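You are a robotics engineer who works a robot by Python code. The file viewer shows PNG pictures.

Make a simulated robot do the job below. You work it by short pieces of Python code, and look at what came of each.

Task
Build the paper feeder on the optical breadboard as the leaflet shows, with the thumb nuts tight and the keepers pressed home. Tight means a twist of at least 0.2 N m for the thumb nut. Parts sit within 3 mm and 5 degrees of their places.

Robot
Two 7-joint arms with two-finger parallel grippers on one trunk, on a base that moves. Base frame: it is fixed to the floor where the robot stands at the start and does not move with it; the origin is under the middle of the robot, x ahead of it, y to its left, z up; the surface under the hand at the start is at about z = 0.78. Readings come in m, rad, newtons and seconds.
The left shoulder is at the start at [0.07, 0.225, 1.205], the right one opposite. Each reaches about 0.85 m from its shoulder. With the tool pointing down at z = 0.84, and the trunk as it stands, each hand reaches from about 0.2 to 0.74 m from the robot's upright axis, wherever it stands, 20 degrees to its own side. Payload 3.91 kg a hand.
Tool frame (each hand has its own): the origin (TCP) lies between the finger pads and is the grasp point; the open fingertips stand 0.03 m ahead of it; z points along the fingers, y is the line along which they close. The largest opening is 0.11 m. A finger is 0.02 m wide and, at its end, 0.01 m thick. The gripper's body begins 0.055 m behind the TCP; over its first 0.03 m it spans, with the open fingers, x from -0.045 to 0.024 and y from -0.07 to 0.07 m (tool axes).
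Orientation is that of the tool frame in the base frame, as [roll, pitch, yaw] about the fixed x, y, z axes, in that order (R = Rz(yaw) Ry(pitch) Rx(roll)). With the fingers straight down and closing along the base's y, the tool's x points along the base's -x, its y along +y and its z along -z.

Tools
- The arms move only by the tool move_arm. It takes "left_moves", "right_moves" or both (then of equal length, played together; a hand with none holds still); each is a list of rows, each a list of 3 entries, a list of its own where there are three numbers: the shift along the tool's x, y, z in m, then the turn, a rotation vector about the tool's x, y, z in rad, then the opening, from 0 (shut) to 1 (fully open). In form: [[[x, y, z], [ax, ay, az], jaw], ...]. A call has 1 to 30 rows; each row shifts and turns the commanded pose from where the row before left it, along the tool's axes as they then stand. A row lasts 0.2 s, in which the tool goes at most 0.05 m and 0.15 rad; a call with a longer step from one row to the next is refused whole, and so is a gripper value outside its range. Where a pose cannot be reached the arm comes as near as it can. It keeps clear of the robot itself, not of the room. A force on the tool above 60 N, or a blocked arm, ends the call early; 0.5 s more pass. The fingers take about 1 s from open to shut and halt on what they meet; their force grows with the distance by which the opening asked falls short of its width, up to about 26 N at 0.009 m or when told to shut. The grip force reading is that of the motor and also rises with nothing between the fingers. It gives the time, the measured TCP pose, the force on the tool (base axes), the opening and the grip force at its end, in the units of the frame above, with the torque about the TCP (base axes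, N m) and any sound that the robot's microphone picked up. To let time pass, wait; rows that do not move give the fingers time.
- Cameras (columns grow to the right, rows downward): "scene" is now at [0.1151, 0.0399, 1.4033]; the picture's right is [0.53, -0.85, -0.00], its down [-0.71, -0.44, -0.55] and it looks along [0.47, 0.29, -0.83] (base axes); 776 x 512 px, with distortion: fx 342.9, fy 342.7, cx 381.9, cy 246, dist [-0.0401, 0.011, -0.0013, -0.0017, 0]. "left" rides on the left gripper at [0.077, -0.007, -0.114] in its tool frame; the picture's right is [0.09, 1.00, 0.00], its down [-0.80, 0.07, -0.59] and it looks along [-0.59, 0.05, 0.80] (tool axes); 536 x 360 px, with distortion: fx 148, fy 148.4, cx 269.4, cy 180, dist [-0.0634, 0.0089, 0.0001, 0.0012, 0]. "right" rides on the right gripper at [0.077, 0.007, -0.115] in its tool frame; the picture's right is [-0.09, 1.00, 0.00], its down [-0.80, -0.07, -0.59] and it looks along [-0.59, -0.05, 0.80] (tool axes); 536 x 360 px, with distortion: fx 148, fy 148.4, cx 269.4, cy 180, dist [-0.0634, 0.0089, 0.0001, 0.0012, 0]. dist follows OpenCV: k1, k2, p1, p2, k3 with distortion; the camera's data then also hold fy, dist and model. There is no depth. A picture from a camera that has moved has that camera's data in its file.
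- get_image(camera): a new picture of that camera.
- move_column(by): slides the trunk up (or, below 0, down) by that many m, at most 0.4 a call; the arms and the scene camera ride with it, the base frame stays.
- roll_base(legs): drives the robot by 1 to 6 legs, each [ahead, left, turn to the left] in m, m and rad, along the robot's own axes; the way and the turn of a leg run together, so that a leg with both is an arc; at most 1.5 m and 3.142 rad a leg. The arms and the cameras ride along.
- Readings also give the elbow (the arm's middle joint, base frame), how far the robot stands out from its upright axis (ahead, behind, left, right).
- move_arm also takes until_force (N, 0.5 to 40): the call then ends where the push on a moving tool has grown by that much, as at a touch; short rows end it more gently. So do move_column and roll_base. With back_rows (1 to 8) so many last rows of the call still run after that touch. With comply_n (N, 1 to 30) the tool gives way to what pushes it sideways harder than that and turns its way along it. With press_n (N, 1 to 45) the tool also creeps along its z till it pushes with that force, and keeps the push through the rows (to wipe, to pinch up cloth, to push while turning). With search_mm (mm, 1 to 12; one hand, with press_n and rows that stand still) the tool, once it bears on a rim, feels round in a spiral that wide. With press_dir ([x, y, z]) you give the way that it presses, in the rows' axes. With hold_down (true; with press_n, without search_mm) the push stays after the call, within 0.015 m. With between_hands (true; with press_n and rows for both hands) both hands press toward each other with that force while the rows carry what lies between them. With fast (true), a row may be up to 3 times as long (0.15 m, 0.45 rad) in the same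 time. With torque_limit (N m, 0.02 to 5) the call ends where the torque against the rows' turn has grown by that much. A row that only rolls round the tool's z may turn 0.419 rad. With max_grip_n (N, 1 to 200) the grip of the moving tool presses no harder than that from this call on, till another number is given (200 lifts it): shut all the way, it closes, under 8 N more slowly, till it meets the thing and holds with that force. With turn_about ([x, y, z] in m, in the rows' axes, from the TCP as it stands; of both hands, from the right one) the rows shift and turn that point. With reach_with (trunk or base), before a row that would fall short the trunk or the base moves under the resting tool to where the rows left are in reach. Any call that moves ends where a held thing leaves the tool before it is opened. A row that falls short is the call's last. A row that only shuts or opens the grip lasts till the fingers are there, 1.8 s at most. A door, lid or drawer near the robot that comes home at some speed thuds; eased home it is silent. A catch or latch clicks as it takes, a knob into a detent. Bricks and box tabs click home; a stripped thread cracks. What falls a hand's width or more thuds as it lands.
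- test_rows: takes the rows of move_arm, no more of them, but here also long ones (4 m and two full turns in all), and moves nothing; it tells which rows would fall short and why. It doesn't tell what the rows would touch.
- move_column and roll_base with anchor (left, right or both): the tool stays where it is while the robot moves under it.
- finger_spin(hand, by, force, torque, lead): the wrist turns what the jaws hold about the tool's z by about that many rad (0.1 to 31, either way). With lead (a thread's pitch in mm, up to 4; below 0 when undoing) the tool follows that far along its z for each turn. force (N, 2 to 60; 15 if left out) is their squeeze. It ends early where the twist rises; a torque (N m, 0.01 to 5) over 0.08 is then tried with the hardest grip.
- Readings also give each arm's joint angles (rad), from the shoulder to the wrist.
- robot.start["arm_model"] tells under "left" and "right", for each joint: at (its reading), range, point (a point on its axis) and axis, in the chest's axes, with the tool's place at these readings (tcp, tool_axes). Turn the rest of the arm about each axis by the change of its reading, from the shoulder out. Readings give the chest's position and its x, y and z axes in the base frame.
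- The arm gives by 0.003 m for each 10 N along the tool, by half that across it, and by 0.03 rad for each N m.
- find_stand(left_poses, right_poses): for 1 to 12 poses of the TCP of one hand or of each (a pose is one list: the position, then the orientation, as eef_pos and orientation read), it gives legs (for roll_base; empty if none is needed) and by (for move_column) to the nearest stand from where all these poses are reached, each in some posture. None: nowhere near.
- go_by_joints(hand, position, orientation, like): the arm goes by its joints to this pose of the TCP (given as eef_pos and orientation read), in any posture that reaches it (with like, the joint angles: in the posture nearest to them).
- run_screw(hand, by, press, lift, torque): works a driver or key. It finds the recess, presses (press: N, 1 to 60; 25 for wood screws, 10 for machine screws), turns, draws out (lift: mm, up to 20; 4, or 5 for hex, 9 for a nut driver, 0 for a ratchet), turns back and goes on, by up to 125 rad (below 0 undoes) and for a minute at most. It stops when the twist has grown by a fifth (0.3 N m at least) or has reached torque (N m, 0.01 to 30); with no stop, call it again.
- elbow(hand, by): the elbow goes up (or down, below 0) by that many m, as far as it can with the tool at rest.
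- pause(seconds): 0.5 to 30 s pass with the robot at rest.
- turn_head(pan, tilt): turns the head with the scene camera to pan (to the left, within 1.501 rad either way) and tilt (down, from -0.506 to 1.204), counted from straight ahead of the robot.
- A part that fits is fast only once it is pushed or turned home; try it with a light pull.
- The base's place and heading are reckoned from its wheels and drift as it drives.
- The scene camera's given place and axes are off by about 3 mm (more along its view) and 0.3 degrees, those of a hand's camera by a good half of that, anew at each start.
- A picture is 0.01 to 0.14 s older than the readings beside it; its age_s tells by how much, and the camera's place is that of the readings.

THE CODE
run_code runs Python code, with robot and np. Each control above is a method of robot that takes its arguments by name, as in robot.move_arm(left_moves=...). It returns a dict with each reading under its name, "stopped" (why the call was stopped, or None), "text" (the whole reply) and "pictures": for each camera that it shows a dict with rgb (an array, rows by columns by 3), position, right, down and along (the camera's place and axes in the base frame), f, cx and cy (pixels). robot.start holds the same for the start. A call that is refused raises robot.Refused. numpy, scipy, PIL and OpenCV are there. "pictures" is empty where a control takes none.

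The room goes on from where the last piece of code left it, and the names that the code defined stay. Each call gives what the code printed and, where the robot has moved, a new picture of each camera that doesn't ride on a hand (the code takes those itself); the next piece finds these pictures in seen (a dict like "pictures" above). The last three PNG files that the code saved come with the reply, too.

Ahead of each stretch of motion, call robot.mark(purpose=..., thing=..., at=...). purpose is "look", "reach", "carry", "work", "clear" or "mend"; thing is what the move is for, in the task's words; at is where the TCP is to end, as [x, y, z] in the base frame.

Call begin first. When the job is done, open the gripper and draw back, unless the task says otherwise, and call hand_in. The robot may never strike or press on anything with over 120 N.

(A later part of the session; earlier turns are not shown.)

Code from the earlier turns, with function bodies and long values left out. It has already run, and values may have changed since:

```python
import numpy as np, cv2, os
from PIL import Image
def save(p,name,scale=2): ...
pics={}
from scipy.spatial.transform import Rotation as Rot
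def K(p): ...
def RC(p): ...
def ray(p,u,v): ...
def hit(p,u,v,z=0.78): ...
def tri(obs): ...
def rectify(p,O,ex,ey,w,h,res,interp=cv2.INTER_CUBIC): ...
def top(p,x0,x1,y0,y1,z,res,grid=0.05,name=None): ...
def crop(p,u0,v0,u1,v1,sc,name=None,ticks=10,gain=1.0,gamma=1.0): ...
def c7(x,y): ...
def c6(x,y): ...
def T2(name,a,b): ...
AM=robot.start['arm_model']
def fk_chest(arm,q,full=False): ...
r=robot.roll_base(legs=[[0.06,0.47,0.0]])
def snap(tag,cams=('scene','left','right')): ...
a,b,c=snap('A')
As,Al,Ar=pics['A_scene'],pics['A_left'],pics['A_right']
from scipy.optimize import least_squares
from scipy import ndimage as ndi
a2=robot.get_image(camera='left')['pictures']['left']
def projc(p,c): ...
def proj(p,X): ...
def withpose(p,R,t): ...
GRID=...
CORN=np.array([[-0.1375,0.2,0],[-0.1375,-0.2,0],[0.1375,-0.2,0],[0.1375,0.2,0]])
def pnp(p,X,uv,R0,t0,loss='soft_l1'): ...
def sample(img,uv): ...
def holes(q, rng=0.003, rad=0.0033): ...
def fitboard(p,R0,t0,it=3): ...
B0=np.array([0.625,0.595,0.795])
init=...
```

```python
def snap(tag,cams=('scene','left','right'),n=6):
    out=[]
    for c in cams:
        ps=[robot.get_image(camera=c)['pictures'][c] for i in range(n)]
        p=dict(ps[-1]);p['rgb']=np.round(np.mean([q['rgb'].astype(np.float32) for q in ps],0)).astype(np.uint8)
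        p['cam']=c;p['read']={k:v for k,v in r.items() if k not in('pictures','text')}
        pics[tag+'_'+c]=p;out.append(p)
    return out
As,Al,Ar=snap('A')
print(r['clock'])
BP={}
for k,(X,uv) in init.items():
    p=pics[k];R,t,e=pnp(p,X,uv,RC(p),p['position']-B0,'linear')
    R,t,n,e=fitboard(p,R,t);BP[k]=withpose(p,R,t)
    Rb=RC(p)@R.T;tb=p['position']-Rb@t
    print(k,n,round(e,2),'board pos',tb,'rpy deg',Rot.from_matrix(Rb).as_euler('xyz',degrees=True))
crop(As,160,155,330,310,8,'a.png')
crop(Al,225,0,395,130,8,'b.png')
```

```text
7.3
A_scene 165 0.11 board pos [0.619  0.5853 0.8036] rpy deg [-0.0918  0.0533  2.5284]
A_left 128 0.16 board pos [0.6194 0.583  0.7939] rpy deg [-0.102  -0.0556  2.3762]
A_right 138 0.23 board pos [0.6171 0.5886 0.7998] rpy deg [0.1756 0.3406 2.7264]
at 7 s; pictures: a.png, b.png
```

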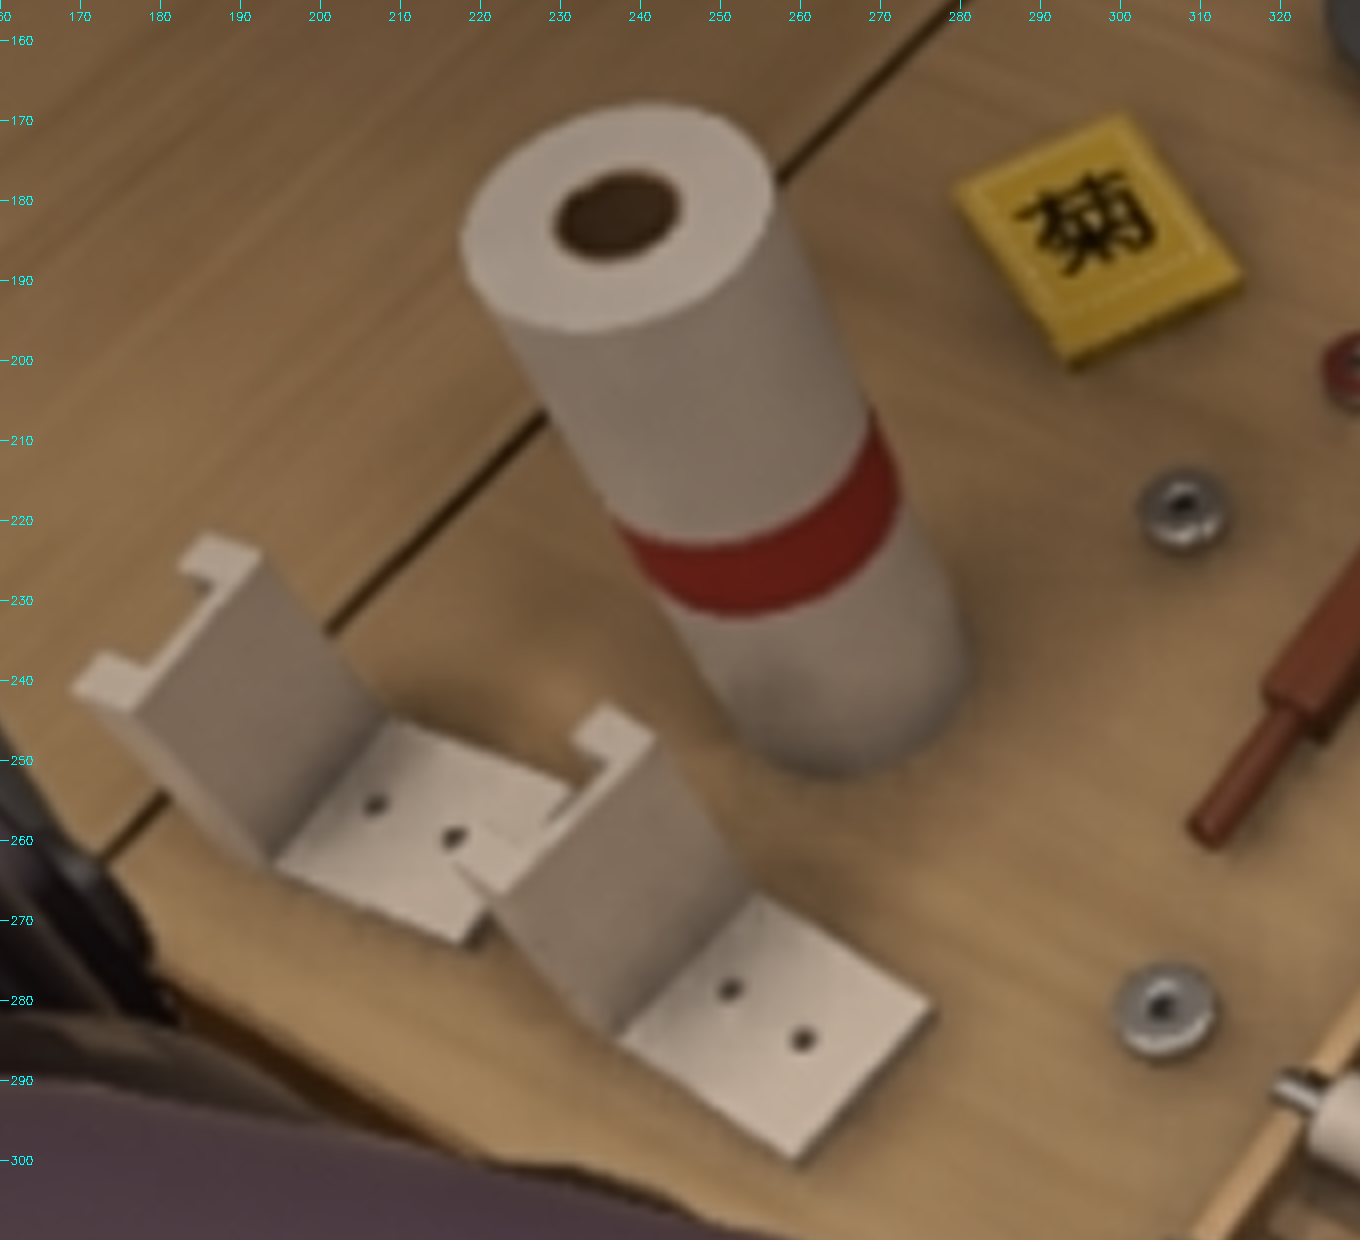

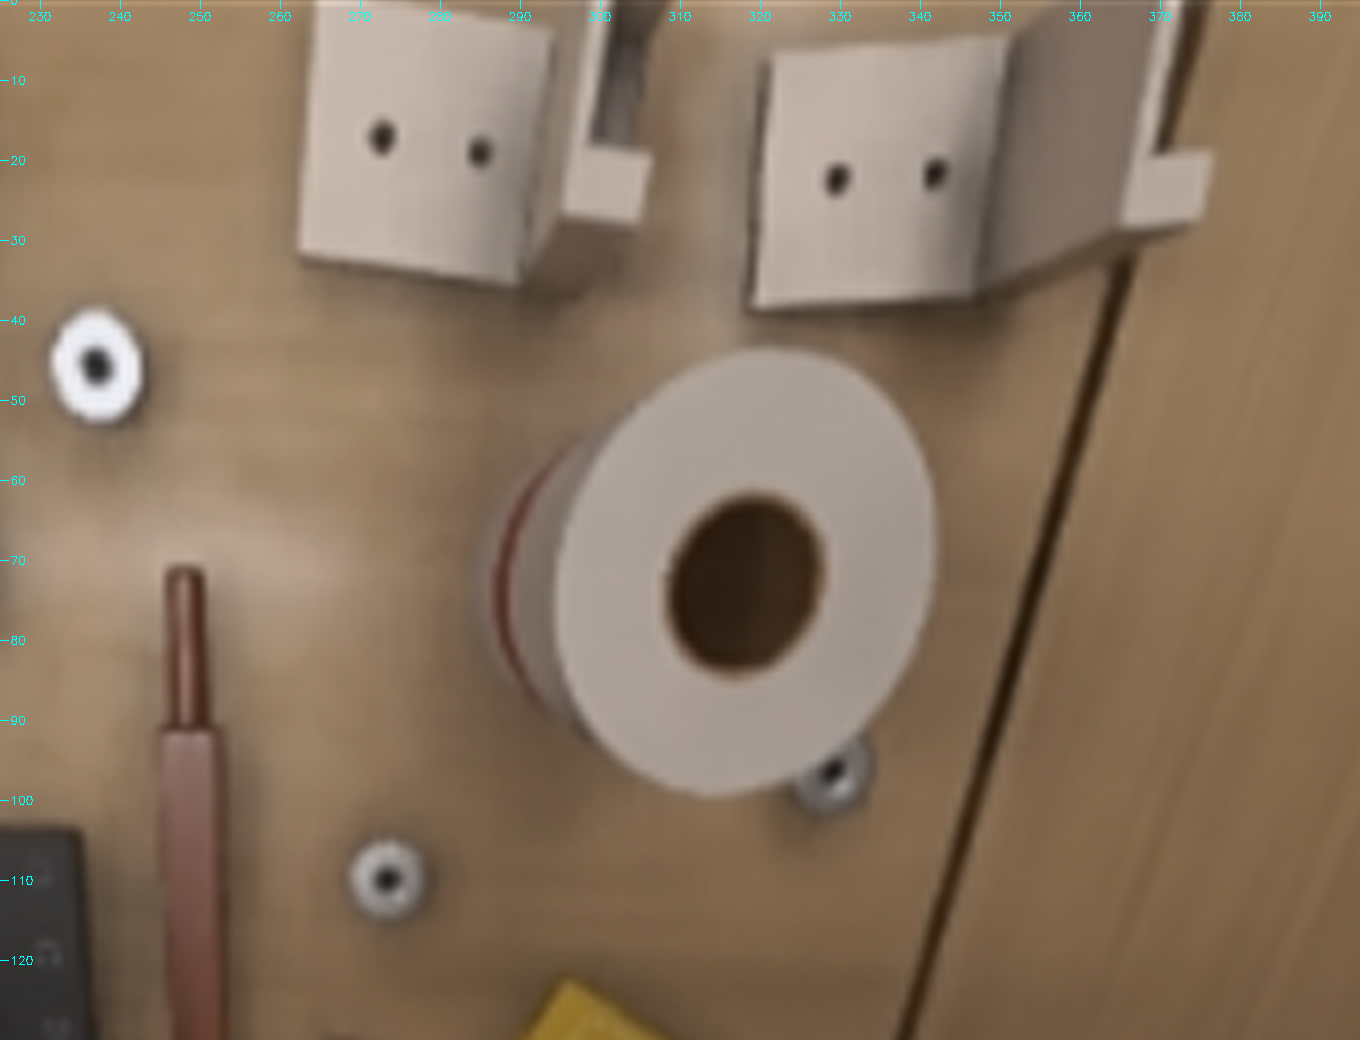

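```python
bs,bl,br=BP['A_scene'],BP['A_left'],BP['A_right']
RbL=RC(Al)@RC(bl).T;tbL=Al['position']-RbL@bl['position']
def T2(name,a,b):
    X,e=tri([(bs,160+a[0]/8,155+a[1]/8),(bl,225+b[0]/8,b[1]/8)]);print(name,'board',X,'base',RbL@X+tbL,e);return X
M={}
M['1ho']=T2('b1 hole outer',(803,1040),(382,137))
M['1hi']=T2('b1 hole inner',(730,990),(480,152))
M['1fc']=T2('b1 foot far corner',(933,1003),(298,254))
M['1fi']=T2('b1 foot far inner',(755,890),(520,285))
M['1t1']=T2('b1 top far foot side',(657,735),(561,211))
M['1t2']=T2('b1 top far back',(607,703),(640,222))
M['1t3']=T2('b1 top slot far back',(571,738),(653,154))
M['2ho']=T2('b2 hole outer',(454,837),(837,179))
M['2hi']=T2('b2 hole inner',(375,804),(935,174))
M['2fi']=T2('b2 foot far inner',(393,715),(978,295))
M['2t1']=T2('b2 top far foot side',(263,553),(1120,225))
M['2t2']=T2('b2 top far back',(209,532),(1200,218))
M['2t3']=T2('b2 top slot far back',(177,567),(1215,150))
M['roll']=T2('roll top',(617,216),(745,586))
M['n1']=T2('nut1',(1162,1006),(97,366))
M['n2']=T2('nut2',(1183,505),(388,879))
zt=M['1t1'][2]
for nm,a,z in [('b1 foot near corner',(794,1160),M['1ho'][2]),('b1 foot near inner',(620,1040),M['1ho'][2]),('b1 top near foot',(505,893),zt),('b1 top near back',(452,860),zt),
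               ('b2 foot near corner',(461,942),M['1ho'][2]),('b2 foot near inner',(273,865),M['1ho'][2]),('b2 top near foot',(130,711),zt),('b2 top near back',(70,688),zt),('b2 slot near back',(105,651),zt),('b2 slot near in',(148,669),zt),('b2 slot far in',(215,583),zt)]:
    X=hit(bs,160+a[0]/8,155+a[1]/8,z);print(nm,X,RbL@X+tbL)
for a in [(555,600),(937,550),(770,347),(715,797),(668,595),(822,575)]:
    X=hit(bl,225+a[0]/8,a[1]/8,M['roll'][2]);print('roll r',np.linalg.norm(X-M['roll']))
for a in [(51,366),(143,366),(97,308),(97,423)]:
    X=hit(bl,225+a[0]/8,a[1]/8,M['n1'][2]);print('nut r',np.linalg.norm(X-M['n1']))
X=hit(bl,225+832/8,772/8,M['n1'][2]);print('nut3',X,RbL@X+tbL)
```

```text
b1 hole outer board [-0.3039  0.2895 -0.0083] base [0.3038 0.8596 0.7847] [array([-0.3,  0.1]), array([-0.2,  0.3])]
b1 hole inner board [-0.3019  0.3145 -0.0082] base [0.3047 0.8847 0.7848] [array([-0.3,  0.1]), array([-0.2,  0.3])]
b1 foot far corner board [-0.2802  0.2684 -0.0096] base [0.3284 0.8395 0.7835] [array([-0.4,  0.1]), array([-0.2,  0.4])]
b1 foot far inner board [-0.2762  0.3277 -0.0087] base [0.3299 0.8989 0.7843] [array([-0.2,  0. ]), array([-0.1,  0.2])]
b1 top far foot side board [-0.2762  0.3278  0.0644] base [0.3298 0.8992 0.8574] [array([-0.4,  0.1]), array([-0.3,  0.4])]
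b1 top far back board [-0.275   0.3448  0.064 ] base [0.3303 0.9162 0.857 ] [array([-0.6,  0.1]), array([-0.5,  0.6])]
b1 top slot far back board [-0.2863  0.346   0.0635] base [0.319  0.9169 0.8565] [array([-0.5,  0.1]), array([-0.5,  0.5])]
b2 hole outer board [-0.3018  0.4068 -0.0082] base [0.3011 0.9769 0.7846] [array([-0.4,  0. ]), array([-0.3,  0.3])]
b2 hole inner board [-0.3043  0.4318 -0.0078] base [0.2975 1.0018 0.785 ] [array([-0.4,  0. ]), array([-0.3,  0.3])]
b2 foot far inner board [-0.2811  0.4507 -0.0105] base [0.3199 1.0216 0.7823] [array([-0.8,  0. ]), array([-0.7,  0.6])]
b2 top far foot side board [-0.2817  0.4497  0.0639] base [0.3193 1.0207 0.8567] [array([-0.6, -0.1]), array([-0.7,  0.5])]
b2 top far back board [-0.2838  0.4662  0.0645] base [0.3165 1.0371 0.8573] [array([-0.9, -0.1]), array([-1. ,  0.7])]
b2 top slot far back board [-0.2949  0.4656  0.0638] base [0.3054 1.0361 0.8566] [array([-0.7, -0.1]), array([-0.8,  0.6])]
roll top board [-0.2081  0.3554  0.1599] base [0.3966 0.9297 0.953 ] [array([-0.3,  0. ]), array([-0.3,  0.3])]
nut1 board [-0.2549  0.215  -0.0043] base [0.3558 0.7872 0.7889] [array([-0.1,  0. ]), array([-0. ,  0.1])]
nut2 board [-0.1251  0.3006 -0.0054] base [0.482  0.8781 0.7878] [array([-0.2,  0.1]), array([-0.1,  0.2])]
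b1 foot near corner [-0.3298  0.2705 -0.0083] [0.2787 0.8396 0.7847]
b1 foot near inner [-0.3254  0.329  -0.0083] [0.2807 0.8982 0.7846]
b1 top near foot [-0.3248  0.3294  0.0644] [0.2812 0.8987 0.8574]
b1 top near back [-0.3241  0.346   0.0644] [0.2812 0.9153 0.8574]
b2 foot near corner [-0.3237  0.383  -0.0083] [0.2801 0.9523 0.7845]
b2 foot near inner [-0.3303  0.4418 -0.0083] [0.2711 1.0107 0.7844]
b2 top near foot [-0.3304  0.4419  0.0644] [0.2709 1.0109 0.8572]
b2 top near back [-0.3326  0.4596  0.0644] [0.268  1.0285 0.8571]
b2 slot near back [-0.321   0.4603  0.0644] [0.2796 1.0297 0.8572]
b2 slot near in [-0.3197  0.4472  0.0644] [0.2814 1.0166 0.8572]
b2 slot far in [-0.2936  0.4517  0.0644] [0.3073 1.0223 0.8572]
roll r 0.03326593650721078
roll r 0.03401515778814182
roll r 0.033700195419241484
roll r 0.03398266111035139
roll r 0.01325798306643112
roll r 0.01390730618797009
nut r 0.012380066099767956
nut r 0.012598479876535876
nut r 0.012546987837395817
nut r 0.012419807404025816
nut3 [-0.164   0.4387 -0.0043] [0.4374 1.0145 0.7886]
at 7 s; pictures: none, as the robot has not moved
```

```python
from scipy.spatial.transform import Slerp
def Rz(a): return Rot.from_euler('z',a).as_matrix()
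def Rx(a): return Rot.from_euler('x',a).as_matrix()
def Ry(a): return Rot.from_euler('y',a).as_matrix()
D0=np.diag([-1.,1,-1]);deg=np.pi/180
def Rd(yaw_deg,lean=0): return Rz(yaw_deg*deg)@Ry(-lean*deg)@D0   # lean>0: fingers point away from the camera side
def pose(h,rr=None):
    rr=rr or r;return np.array(rr[h+'_eef_pos'],float),Rot.from_euler('xyz',rr[h+'_orientation']).as_matrix()
JAW={'left':1.0,'right':1.0}
def dense(h,wps,blend=0.04,start=None):
    # wps: (pos,R or None,jaw or None); returns densely sampled, corner-rounded path
    p0,R0=start or pose(h);P=[p0];Q=[R0];J=[JAW[h]]
    for w in wps:
        w=list(w)+[None]*3
        P.append(P[-1] if w[0] is None else np.array(w[0],float));Q.append(Q[-1] if w[1] is None else w[1]);J.append(J[-1] if w[2] is None else w[2])
    P=np.array(P);rot=Rot.from_matrix(np.array(Q));n=len(P)
    L=[max(np.linalg.norm(P[i+1]-P[i]),(rot[i].inv()*rot[i+1]).magnitude()/3,1e-4) for i in range(n-1)]
    S=np.r_[0,np.cumsum(L)];sl=Slerp(S,rot);ss=np.linspace(0,S[-1],600)
    pos=np.stack([np.interp(ss,S,P[:,k]) for k in range(3)],1);q=sl(ss).as_quat()
    for i in range(1,n-1):
        b=min(blend,0.45*L[i-1],0.45*L[i]);m=np.abs(ss-S[i])<b
        if not m.any(): continue
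        t=((ss[m]-S[i]+b)/(2*b))[:,None];A=P[i]+(P[i-1]-P[i])*b/L[i-1];C=P[i]+(P[i+1]-P[i])*b/L[i]
        pos[m]=(1-t)**2*A+2*t*(1-t)*P[i]+t*t*C
        ra=(rot[i].inv()*sl([S[i]-b])).as_rotvec();rc=(rot[i].inv()*sl([S[i]+b])).as_rotvec()
        q[m]=(rot[i]*Rot.from_rotvec((1-t)**2*ra+t*t*rc)).as_quat()
    return pos,Rot.from_quat(q),np.interp(ss,S,J)
def cost(d,step,ang):
    pos,rot,j=d;return np.r_[0,np.cumsum(np.maximum(np.linalg.norm(np.diff(pos,axis=0),axis=1)/step,(rot[:-1].inv()*rot[1:]).magnitude()/ang)+1e-7)]
def profile(n,ease=True):
    w=np.ones(n)
    if ease and n>=4: w[0]=0.55;w[-1]=0.4
    if ease and n>=7: w[-2]=0.8
    return np.cumsum(w)/w.sum(),w.sum()
def rows_of(d,n,step,ang,ease=True):
    pos,rot,j=d;c=cost(d,step,ang);f,_=profile(n,ease);idx=np.interp(f*c[-1],c,np.arange(len(c)))
    ar=np.arange(len(c));Pp=np.stack([np.interp(idx,ar,pos[:,k]) for k in range(3)],1);Rr=Slerp(ar,rot)(np.clip(idx,0,len(c)-1)).as_matrix();Jj=np.interp(idx,ar,j)
    rows=[];p,R=pos[0],rot[0].as_matrix()
    for a,b,jj in zip(Pp,Rr,Jj):
        rows.append([[float(x) for x in R.T@(a-p)],[float(x) for x in Rot.from_matrix(R.T@b).as_rotvec()],float(np.clip(jj,0,1))]);p,R=a,b
    return rows
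def plan(left=None,right=None,step=0.045,ang=0.14,blend=0.04,ease=True,nmin=1):
    ds={h:dense(h,w,blend) for h,w in(('left',left),('right',right)) if w}
    tot=max(cost(d,step,ang)[-1] for d in ds.values());n=nmin
    while profile(n,ease)[1]<tot-1e-3: n+=1
    return {h+'_moves':rows_of(d,n,step,ang,ease) for h,d in ds.items()}
def brief(rr=None,hands=('left','right')):
    rr=rr or r;print('t',rr['clock'],'stopped',rr['stopped'])
    for h in hands:
        p,R=pose(h,rr);e=Rot.from_matrix(R@D0).as_euler('xyz',degrees=True)
        print(' ',h,p,'rpy*',np.round(e,2),'F',rr[h+'_wrist_force'],'M',rr[h+'_moment'],'w',rr[h+'_grip_width'],'gf',rr[h+'_gripper_force'],'q',np.round(rr[h+'_joint angles'],2))
    known=('clock','left_','right_','trunk','robot x','stands','chest','head')
    for l in rr['text'].split('\n'):
        if l and not l.startswith(known): print('  >',l)
LOG=[]
def run(m,hold=0,show=True,**kw):
    global r
    m={k:list(v)+[[[0,0,0],[0,0,0],v[-1][2]]]*hold for k,v in m.items()}
    n=len(next(iter(m.values())))
    for i in range(0,n,30):
        r=robot.move_arm(**{k:v[i:i+30] for k,v in m.items()},**kw);LOG.append({k:v for k,v in r.items() if k!='pictures'})
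        for k,v in m.items(): JAW[k[:-6]]=v[min(i+29,n-1)][2]
        if r['stopped']: break
    if show: brief(hands=[k[:-6] for k in m])
    return r
def test(m):
    n=len(next(iter(m.values())))
    if n>30:
        print('(%d rows, thinned)'%n);k=int(np.ceil(n/30));mm={}
        for key,v in m.items():
            o=[]
            for i in range(0,n,k):
                t=np.zeros(3);R=np.eye(3)
                for a in v[i:i+k]: t=t+R@a[0];R=R@Rot.from_rotvec(a[1]).as_matrix()
                o.append([list(map(float,t)),list(map(float,Rot.from_matrix(R).as_rotvec())),a[2]])
            mm[key]=o
        m=mm
    print(n,'rows:',robot.test_rows(**m)['text'])
R1=Rd(-1.6,5)
m=plan(left=[([0.30,0.90,1.03],R1,0.42),([0.300,0.9017,0.915],)],right=[([0.48,0.17,1.09],)])
test(m)
test(plan(left=[([0.30,0.90,1.03],R1,0.42),([0.305,0.9017,0.84],),([0.30,0.88,0.9],),([0.32,0.7,0.93],),([0.675,0.465,0.90],Rd(2.4,5)),([0.675,0.465,0.85],)],right=[([0.48,0.17,1.09],)]))
```

```text
9 rows: right hand would fall short: row 4, 5, 6, 7, 8, 9 (row 4: joint 3, 7 at its end (1 is at the shoulder); short by 0.029 m and 0.0 rad; another posture of the arm reaches the last pose; with reach_with the robot looks for a place from which the rows are in reach)
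25 rows: left hand would fall short: row 11, 12, 13, 14 (row 11: joint 4 at its end (1 is at the shoulder); short by 0.008 m and 0.0 rad; another posture of the arm reaches the last pose; with reach_with the robot looks for a place from which the rows are in reach)
right hand would fall short: row 10, 11, 12, 13, 14, 15, 16, 17, 18, 19, 20, 21, 22, 23, 24, 25 (row 10: joint 3, 7 at its end (1 is at the shoulder); short by 0.012 m and 0.0 rad; another posture of the arm reaches the last pose; with reach_with the robot looks for a place from which the rows are in reach)
at 7 s; pictures: scene
```

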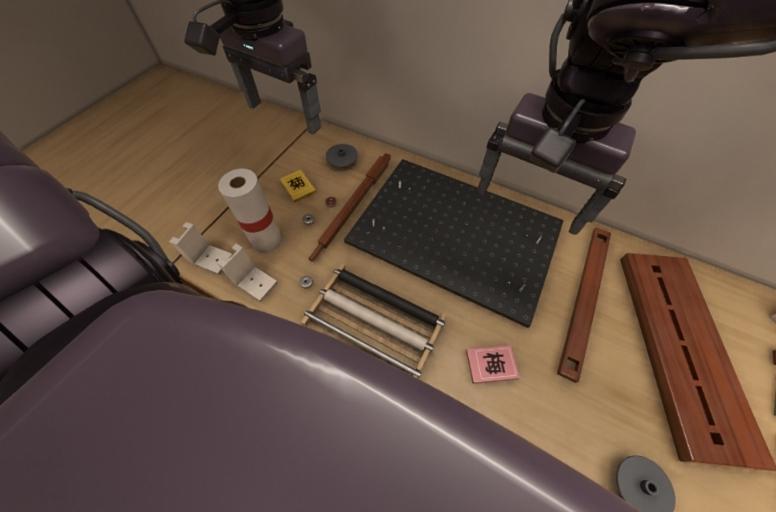

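```python
LIM=np.array(AM['left']['range'])
def chest(rr=None):
    rr=rr or r;M_=np.array(rr['chest axes']).T;u,s_,vt=np.linalg.svd(M_);return np.array(rr['chest position']),u@vt
_A={a:(np.array(AM[a]['point']),np.array(AM[a]['axis'])/np.linalg.norm(AM[a]['axis'],axis=1)[:,None],np.array(AM[a]['at']),np.array(AM[a]['tcp']),np.array(AM[a]['tool_axes']).T) for a in AM}
def rod(a,t):
    Kx=np.array([[0,-a[2],a[1]],[a[2],0,-a[0]],[-a[1],a[0],0]]);return np.eye(3)+np.sin(t)*Kx+(1-np.cos(t))*Kx@Kx
def fk(arm,q,ch=None):
    t,R=ch or chest();P,A,at,tcp,ta=_A[arm];pts=np.zeros((7,3));axs=np.zeros((7,3))
    for i in range(7):
        pts[i]=R@P[i]+t;axs[i]=R@A[i];Ri=rod(A[i],q[i]-at[i]);t=t+R@(P[i]-Ri@P[i]);R=R@Ri
    return R@tcp+t,R@ta,pts,axs
def ik(arm,p,R,q0,ch=None,it=60,ns=0.15):
    q=np.array(q0,float);mid=LIM.mean(1);half=(LIM[:,1]-LIM[:,0])/2;ch=ch or chest()
    for k in range(it):
        pp,RR,pts,axs=fk(arm,q,ch);e=np.r_[p-pp,0.3*Rot.from_matrix(R@RR.T).as_rotvec()]
        J=np.vstack([np.cross(axs,pp-pts).T,0.3*axs.T]);Ji=J.T@np.linalg.inv(J@J.T+1e-4*np.eye(6))
        mg=np.minimum(q-LIM[:,0],LIM[:,1]-q);g=-np.sign(q-mid)*np.exp(-mg/0.2);g/=max(np.abs(g).max(),0.05)
        nv=np.linalg.svd(J)[2][-1]
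        dq=Ji@e+(nv*(nv@g)*ns*(1-k/(it-8)) if k<it-8 else 0);dq*=min(1,0.4/max(np.abs(dq).max(),1e-9));q=np.clip(q+dq,LIM[:,0],LIM[:,1])
    pp,RR,pts,axs=fk(arm,q,ch);err=np.linalg.norm(p-pp)+0.3*Rot.from_matrix(R@RR.T).magnitude()
    return q,err,np.minimum(q-LIM[:,0],LIM[:,1]-q).min(),pts[3]
rs=np.random.RandomState(0)
def iks(arm,p,R,ch=None,n=25,show=True):
    out=[]
    for i in range(n):
        q,e,mg,el=ik(arm,np.array(p),R,LIM[:,0]+rs.rand(7)*(LIM[:,1]-LIM[:,0]),ch,it=70)
        if e<0.002 and not any(np.abs(q-o[0]).max()<0.4 for o in out): out.append((q,mg,el))
    out.sort(key=lambda o:-o[1])
    if show:
        print(arm,np.array(p))
        for q,mg,el in out[:4]: print('   ',np.round(q,2),'margin %.2f'%mg,'elbow',np.round(el,2))
    return out
iks('left',[0.305,0.9017,0.84],R1);iks('left',[0.30,0.9017,1.02],R1);iks('left',[0.675,0.465,0.85],Rd(2.4,5));iks('left',[0.294,1.024,0.84],Rd(-172));iks('left',[0.665,0.705,0.85],Rd(2.4))
iks('right',[0.48,0.17,1.09],Rd(0));iks('right',[0.48,0.17,1.09],Rd(90));iks('right',[0.6,0.25,0.86],Rd(0));iks('right',[0.6,0.25,0.86],Rd(90));
```

```text
left [0.305  0.9017 0.84  ]
    [ 1.29  1.97 -1.79  2.22 -1.03 -0.21  1.73] margin 0.29 elbow [0.03 0.97 1.23]
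    [ 1.96  0.14  2.22  2.24  0.85 -0.15  2.47] margin 0.27 elbow [0.41 0.74 1.3 ]
    [ 0.12  2.08 -0.99  2.26 -0.53 -0.07  1.91] margin 0.25 elbow [0.13 0.96 1.34]
    [ 2.41  0.53  2.38  2.27  0.26 -0.04  2.24] margin 0.19 elbow [0.31 0.85 1.38]
left [0.3    0.9017 1.02  ]
    [ 0.83  2.34 -0.86  2.42 -1.17  0.38  1.91] margin 0.09 elbow [-0.01  0.91  1.35]
    [ 2.53 -0.16  1.85  2.44  0.81  0.46  2.36] margin 0.07 elbow [0.31 0.66 1.45]
left [0.675 0.465 0.85 ]
    [ 1.55 -0.15 -2.08  0.65 -1.18  0.31  2.52] margin 0.25 elbow [0.42 0.62 1.19]
    [ 0.88 -0.21 -0.2   0.75 -1.03 -1.57  1.37] margin 0.19 elbow [0.37 0.62 1.03]
    [ 0.78 -0.32 -0.42  0.85  0.83 -1.62 -0.26] margin 0.08 elbow [0.34 0.59 1.02]
    [ 1.36 -0.15 -1.41  0.43 -1.38 -0.31  2.15] margin 0.08 elbow [0.42 0.62 1.15]
left [0.294 1.024 0.84 ]
    [ 0.31  2.02 -1.15  1.89 -0.7   0.18 -1.34] margin 0.55 elbow [0.11 0.97 1.32]
    [ 2.09  0.5   2.16  1.9   0.64  0.2  -0.63] margin 0.41 elbow [0.36 0.85 1.32]
    [ 1.14  1.95 -1.65  1.85 -1.07  0.02 -1.52] margin 0.40 elbow [0.05 0.98 1.24]
    [-0.01  0.06  1.09  1.93  0.1  -1.98  2.12] margin 0.03 elbow [0.14 0.72 0.91]
left [0.665 0.705 0.85 ]
    [ 1.64  0.44 -2.11  1.02 -1.16  0.31  2.25] margin 0.31 elbow [0.41 0.8  1.21]
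    [ 0.59  0.02  0.05  1.24 -0.06 -1.83  0.05] margin 0.18 elbow [0.31 0.69 0.97]
    [ 0.62 -0.02  0.2   1.2  -0.52 -1.84  0.4 ] margin 0.16 elbow [0.32 0.68 0.97]
    [ 0.62  0.07 -0.15  1.19  0.57 -1.85 -0.42] margin 0.16 elbow [0.32 0.71 0.97]
right [0.48 0.17 1.09]
    [-0.36  2.38  0.5   2.01 -1.21  0.66  2.48] margin 0.19 elbow [0.22 0.04 1.41]
    [ 2.62  0.9  -2.4   1.98 -1.42  0.56  2.42] margin 0.04 elbow [0.23 0.01 1.37]
right [0.48 0.17 1.09]
    [-0.35  2.38  0.49  2.01 -1.2   0.67  0.91] margin 0.18 elbow [0.22 0.04 1.41]
    [ 2.63  0.9  -2.41  1.98 -1.42  0.57  0.85] margin 0.05 elbow [0.23 0.01 1.37]
    [ 2.76 -0.4   2.54  2.05  0.81  0.78  1.71] margin 0.00 elbow [0.25 0.34 1.46]
right [0.6  0.25 0.86]
    [ 1.73  0.56 -2.11  1.41 -1.14  0.2   2.43] margin 0.33 elbow [0.39 0.09 1.24]
    [ 0.41 -0.1   0.13  1.54 -0.39 -1.97  0.28] margin 0.04 elbow [0.26 0.27 0.94]
    [ 0.42  0.1  -0.22  1.54  0.48 -1.97 -0.29] margin 0.03 elbow [0.27 0.21 0.94]
right [0.6  0.25 0.86]
    [ 1.58  0.61 -1.86  1.37 -1.3   0.06  0.76] margin 0.17 elbow [0.38 0.08 1.2 ]
    [ 0.39  0.02 -0.08  1.56  0.13 -1.95 -1.63] margin 0.05 elbow [0.26 0.23 0.94]
at 7 s; pictures: none, as the robot has not moved
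```

```python
def rpy(R): return [float(x) for x in Rot.from_matrix(R).as_euler('xyz')]
def mark(purpose,thing,at): robot.mark(purpose=purpose,thing=thing,at=[float(x) for x in at])
def gbj(h,p,R,like=None):
    global r
    kw={} if like is None else {'like':[float(x) for x in like]}
    r=robot.go_by_joints(hand=h,position=[float(x) for x in p],orientation=rpy(R),**kw);LOG.append({k:v for k,v in r.items() if k!='pictures'});brief(hands=[h]);print('  elbow',r[h+'_elbow'])
o=iks('right',[0.54,0.15,1.02],Rd(0,10))
test(plan(left=[([0.30,0.90,1.03],R1,0.42),([0.305,0.9017,0.84],),([0.30,0.89,0.89],),([0.33,0.79,0.89],),([0.5,0.65,0.92],),([0.675,0.465,0.90],Rd(2.4,5)),([0.675,0.465,0.85],)]))
```

```text
right [0.54 0.15 1.02]
    [-0.6   2.26  0.55  1.93 -1.07  0.32  2.44] margin 0.30 elbow [0.25 0.01 1.36]
    [ 2.3   1.03 -2.25  1.9  -1.31  0.2   2.36] margin 0.16 elbow [ 0.26 -0.01  1.31]
24 rows: left hand would fall short: row 19, 20, 21, 22, 23, 24 (row 19: the arm would meet the other arm; short by 0.045 m and 0.017 rad; another posture of the arm reaches the last pose; with reach_with the robot looks for a place from which the rows are in reach)
at 7 s; pictures: scene
```

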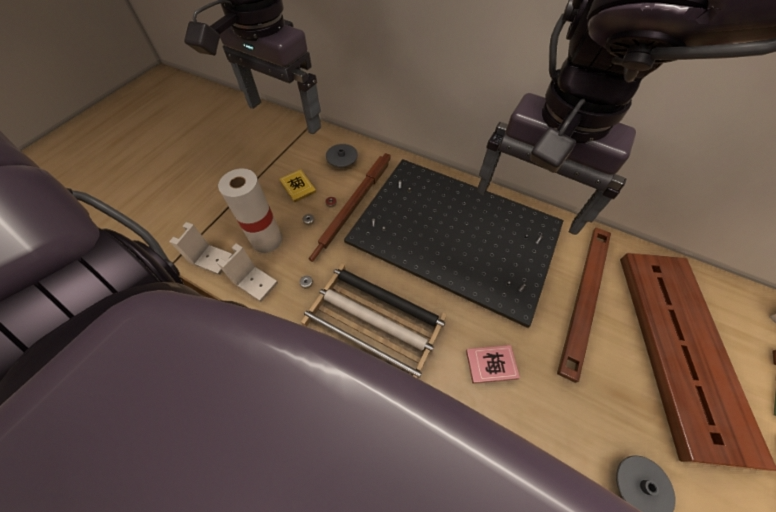

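```python
mark('clear','right hand, room for the roll bracket',[0.57,0.16,1.04])
q=ik('right',np.array([0.57,0.16,1.04]),Rd(0,12),[2.3,1.03,-2.25,1.9,-1.31,0.2,2.36])[0]
gbj('right',[0.57,0.16,1.04],Rd(0,12),q)
mark('reach','roll bracket',[0.300,0.9017,0.915])
run(plan(left=[([0.30,0.90,1.03],R1,0.42),([0.300,0.9017,0.915],)]))
a,b,c=snap('B')
save(b,'b.png',3);save(c,'c.png',2)
```

```text
t 14.5 stopped None
  right [0.5698 0.1601 1.0395] rpy* [  0.09 -11.8   -0.09] F [-0.1, -1.2, -0.1] M [0.0, 0.03, -0.01] w 0.1099 gf 0.0 q [ 2.25  0.97 -2.15  1.81 -1.33  0.21  2.35]
  elbow [0.2733, -0.0017, 1.3145]
t 17.1 stopped None
  left [0.3014 0.9037 0.9166] rpy* [ 0.15 -4.76 -1.81] F [0.2, 0.2, -0.2] M [0.0, -0.01, -0.02] w 0.0459 gf 0.0 q [ 0.72  2.18 -1.16  2.38 -0.94  0.06  1.87]
  > left joints allow a turn about the tool's z of: [5.061, -1.047]
at 17 s; pictures: scene, b.png, c.png
```

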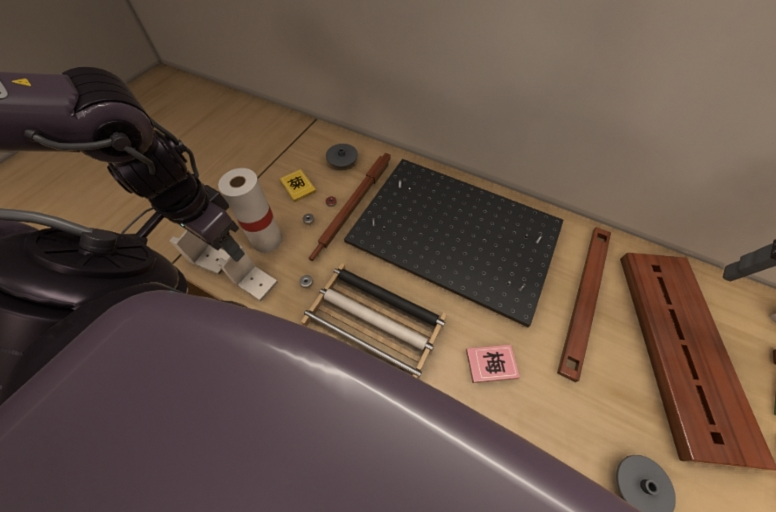

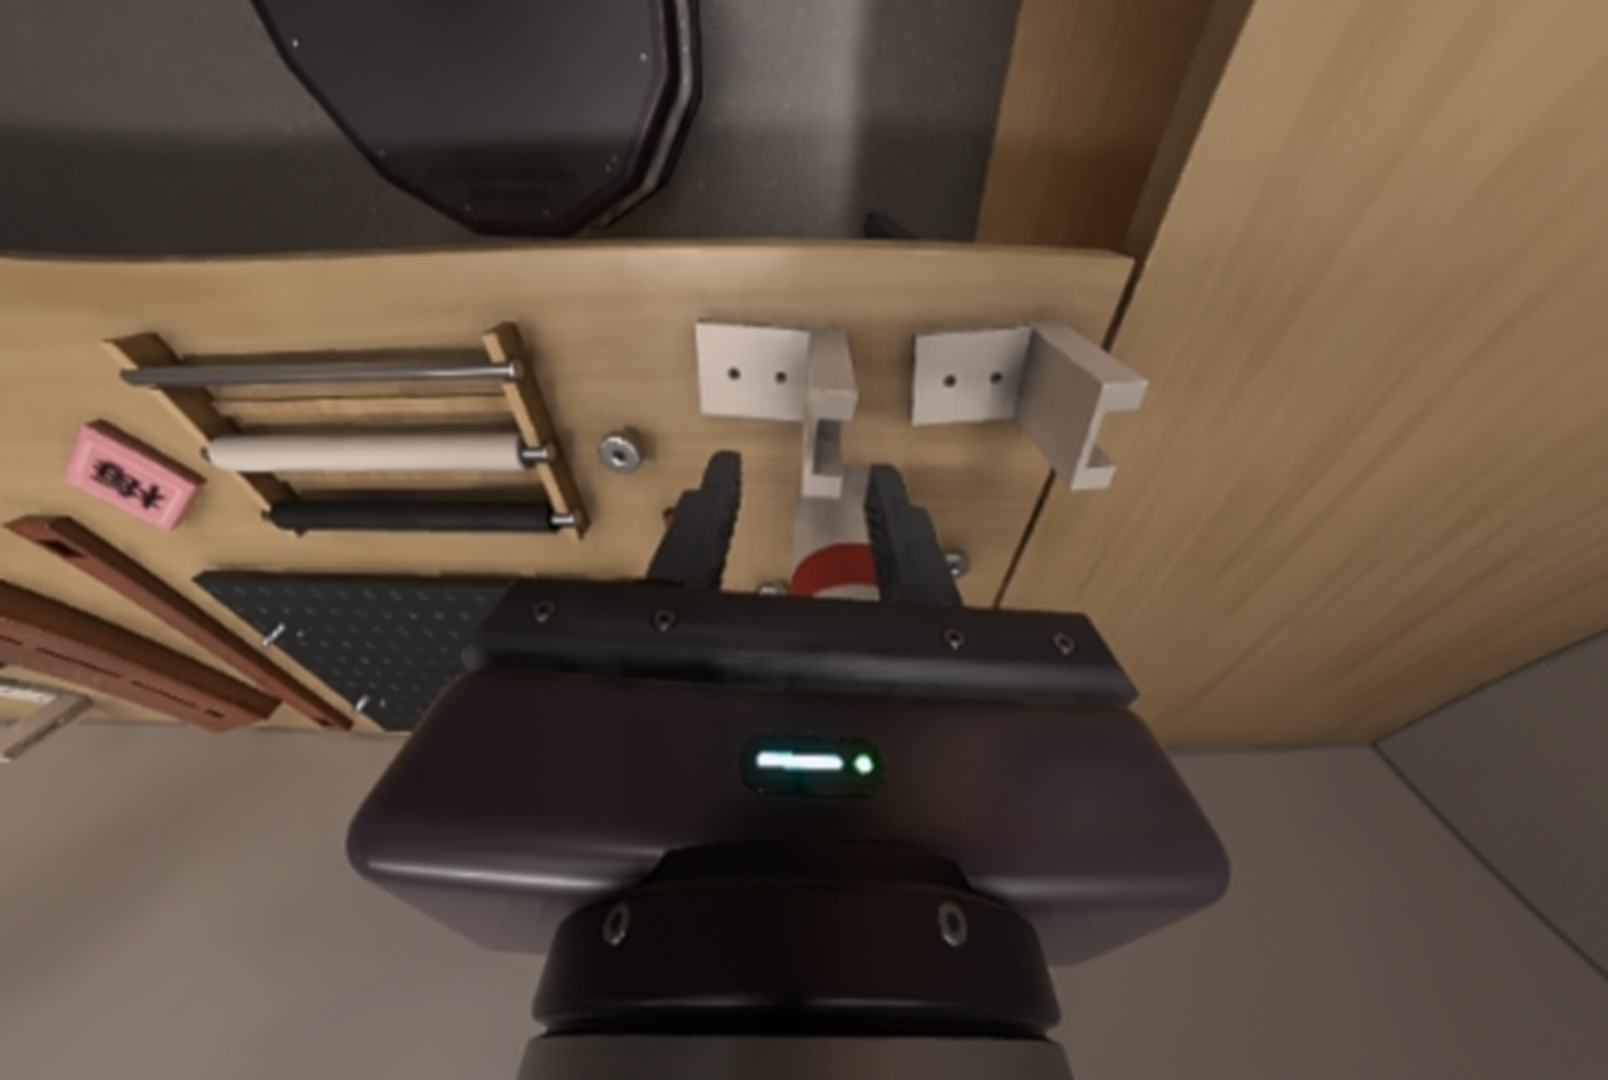

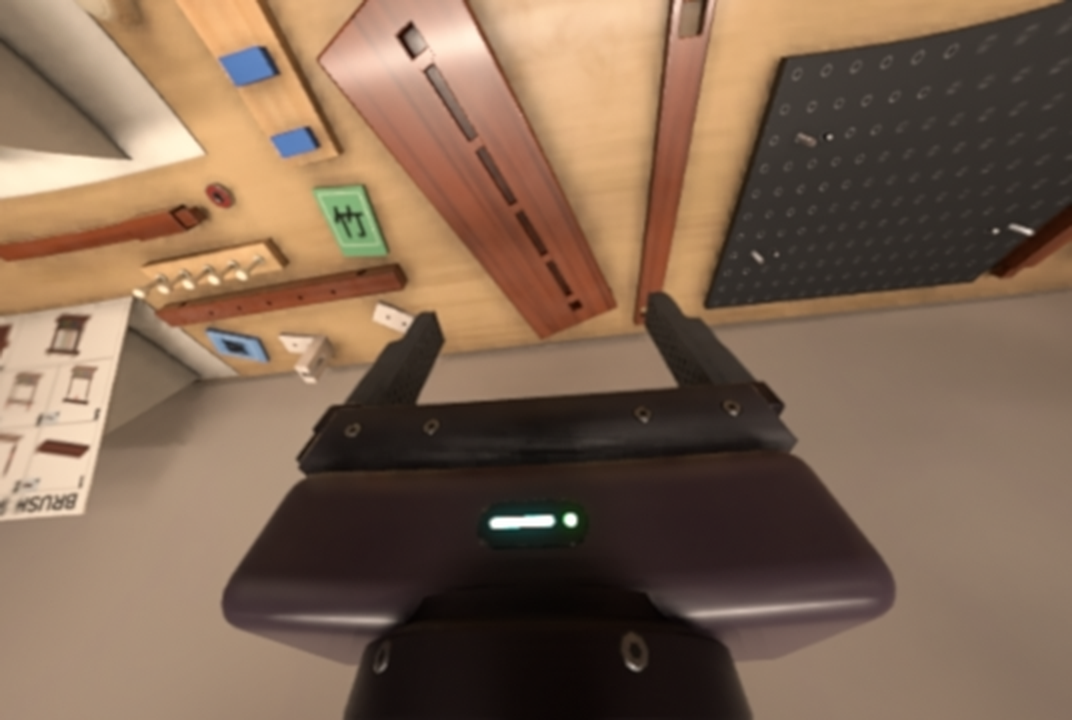

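```python
def box(x0,x1,y0,y1,z0,z1):
    E=[]
    for a in(x0,x1):
        for b in(y0,y1): E.append([[a,b,z0],[a,b,z1]])
        for c in(z0,z1): E.append([[a,y0,c],[a,y1,c]])
    for b in(y0,y1):
        for c in(z0,z1): E.append([[x0,b,c],[x1,b,c]])
    return [np.linspace(e[0],e[1],8) for e in np.array(E,float)]
def circ(c,rad,ax=(0,0,1),n=40):
    ax=np.array(ax,float);ax/=np.linalg.norm(ax);u=np.cross(ax,[1,0,0] if abs(ax[0])<0.9 else [0,1,0]);u/=np.linalg.norm(u);v=np.cross(ax,u);t=np.linspace(0,2*np.pi,n)[:,None]
    return [np.array(c)+rad*(np.cos(t)*u+np.sin(t)*v)]
def xf(E,R,t): return [e@R.T+t for e in E]
def over(p,E,u0,v0,u1,v1,sc,name=None,col=(0,255,0),im=None,**kw):
    if im is None: im=crop(p,u0,v0,u1,v1,sc,**kw)
    for e in E:
        if (((e-p['position'])@RC(p))[:,2]<0.005).any(): continue
        uv=(proj(p,e)-[u0,v0])*sc;cv2.polylines(im,[np.round(uv*16).astype(np.int32)],False,col,1,cv2.LINE_AA,4)
    if name: Image.fromarray(im).save(name)
    return im
def fingers(w): return box(-.01,.01,w/2,w/2+.01,0.0,.03)+box(-.01,.01,-w/2-.01,-w/2,0.0,.03)
# bracket frame: origin at the stud hole on the underside, +y toward the upright
def brk(W=0.05,H=0.077,ft=0.005,y0=-0.0195,y1=0.0395,y2=0.0565,pw=0.0264,py=0.0445,pz=0.042):
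    return box(-W/2,W/2,y0,y1,0,ft)+box(-W/2,W/2,y1,y2,0,H)+box(-pw/2,pw/2,py,y2,pz,H)+circ([0,0,ft],0.0033)+circ([0,0.025,ft],0.0033)
Bl=pics['B_left'];pt,Rt=pose('left')
E=xf(brk(),Rz(-1.6*deg),[0.3038,0.8596,0.780])+xf(brk(),Rz(8.6*deg),[0.3011,0.9769,0.780])+xf(fingers(0.0459),Rt,pt)
over(Bl,E,215,90,395,200,8,'a.png');crop(Bl,215,90,395,200,8,'b.png')
print('cam in tool',Rt.T@(Bl['position']-pt),Rt.T@RC(Bl))
```

```text
cam in tool [ 0.0772 -0.0092 -0.1144] [[ 0.0864 -0.8009 -0.5925]
 [ 0.9963  0.0711  0.0492]
 [ 0.0027 -0.5946  0.804 ]]
at 17 s; pictures: a.png, b.png
```

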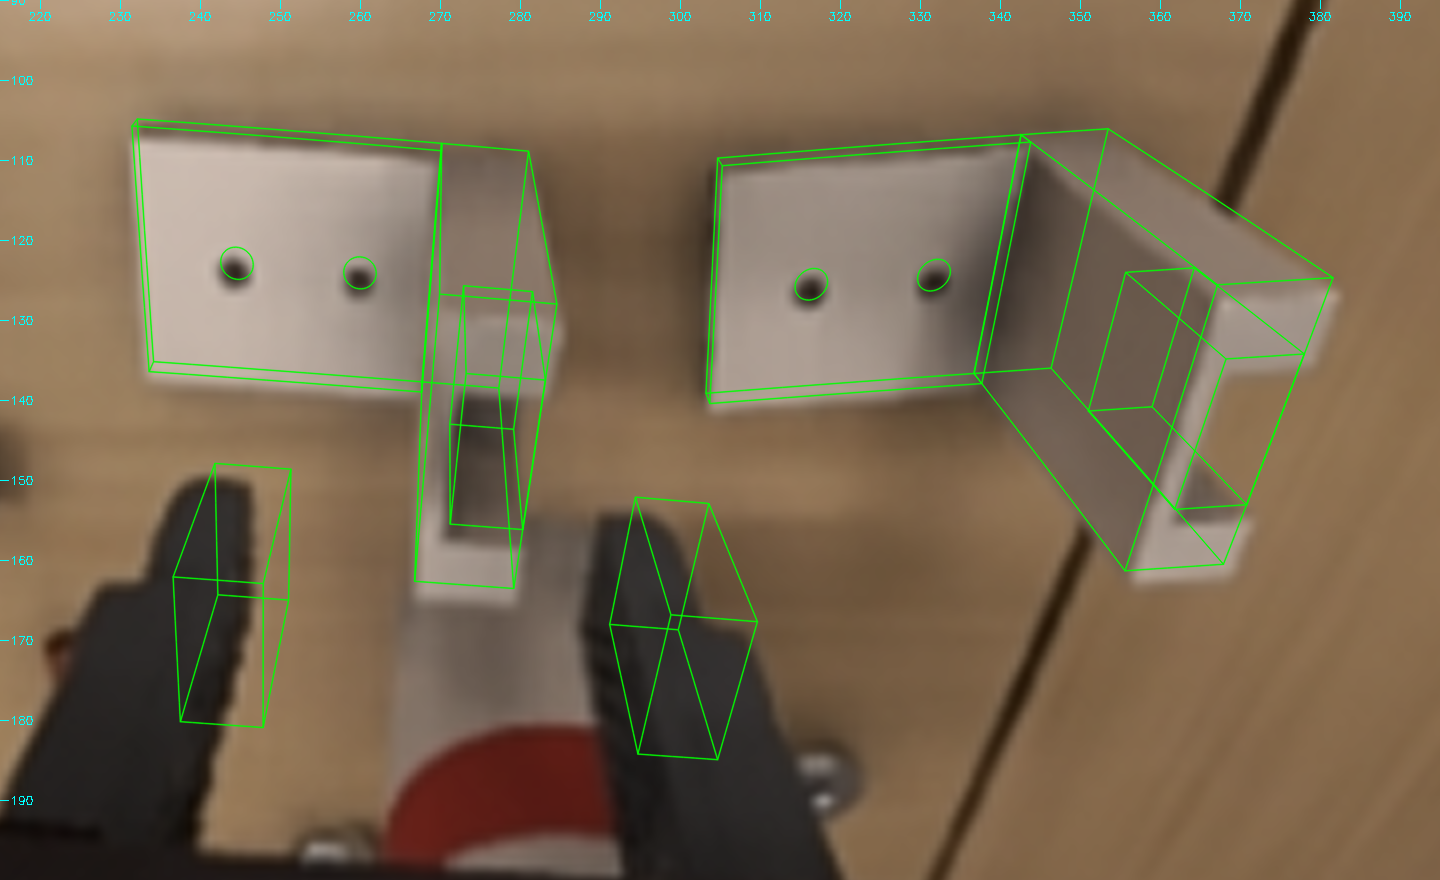

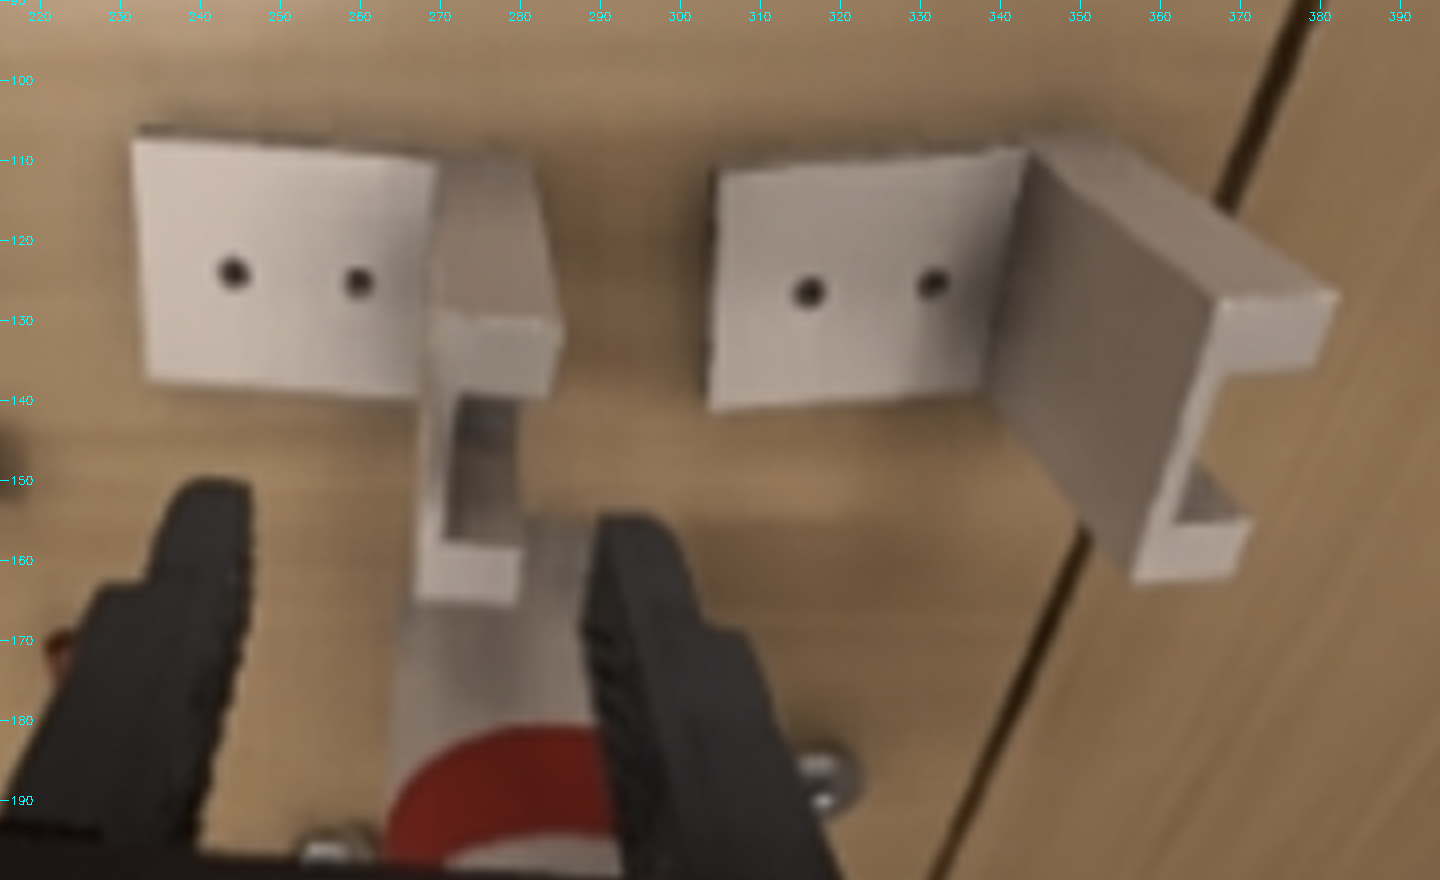

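```python
MOUNT={}
for h in('left','right'):
    Ts=[];Rs=[]
    for tag,rr in(('s',robot.start),('A',pics['A_'+h]['read'])):
        p=pics[tag+'_'+h];pt,Rt=pose(h,rr);Ts.append(Rt.T@(p['position']-pt));Rs.append(Rt.T@RC(p));print(h,tag,Ts[-1],Rot.from_matrix(Rs[-1]).as_euler('xyz'))
    MOUNT[h]=(Rot.from_matrix(Rs).mean().as_matrix(),np.mean(Ts,0))
def toolpose(p):
    Rm,tm=MOUNT[p['cam']];Rt=RC(p)@Rm.T;return p['position']-Rt@tm,Rt
print(toolpose(Bl)[0],Rot.from_matrix(toolpose(Bl)[1]@D0).as_euler('xyz',degrees=True))
pt,Rt=pose('right',As['read'])
over(As,xf(fingers(0.11),Rt,pt),465,85,645,245,7,'a.png',gamma=0.6)
pt,Rt=toolpose(Al)
over(Al,xf(fingers(0.11),Rt,pt),135,135,395,245,6,'b.png',gamma=0.6)
pt,Rt=toolpose(Bl)
over(Bl,xf(fingers(0.0459),Rt,pt),135,135,395,245,6,'c.png',gamma=0.6);
```

```text
left s [ 0.0776 -0.0091 -0.1137] [-0.6368 -0.0022  1.4809]
left A [ 0.0781 -0.0078 -0.1139] [-0.6368 -0.0003  1.4847]
right s [ 0.0767  0.0074 -0.1159] [-0.6343 -0.0004  1.6623]
right A [ 0.0776  0.0072 -0.115 ] [-0.6384 -0.0004  1.6588]
[0.302  0.9026 0.9173] [ 0.0725 -4.7567 -1.8965]
at 17 s; pictures: a.png, b.png, c.png
```

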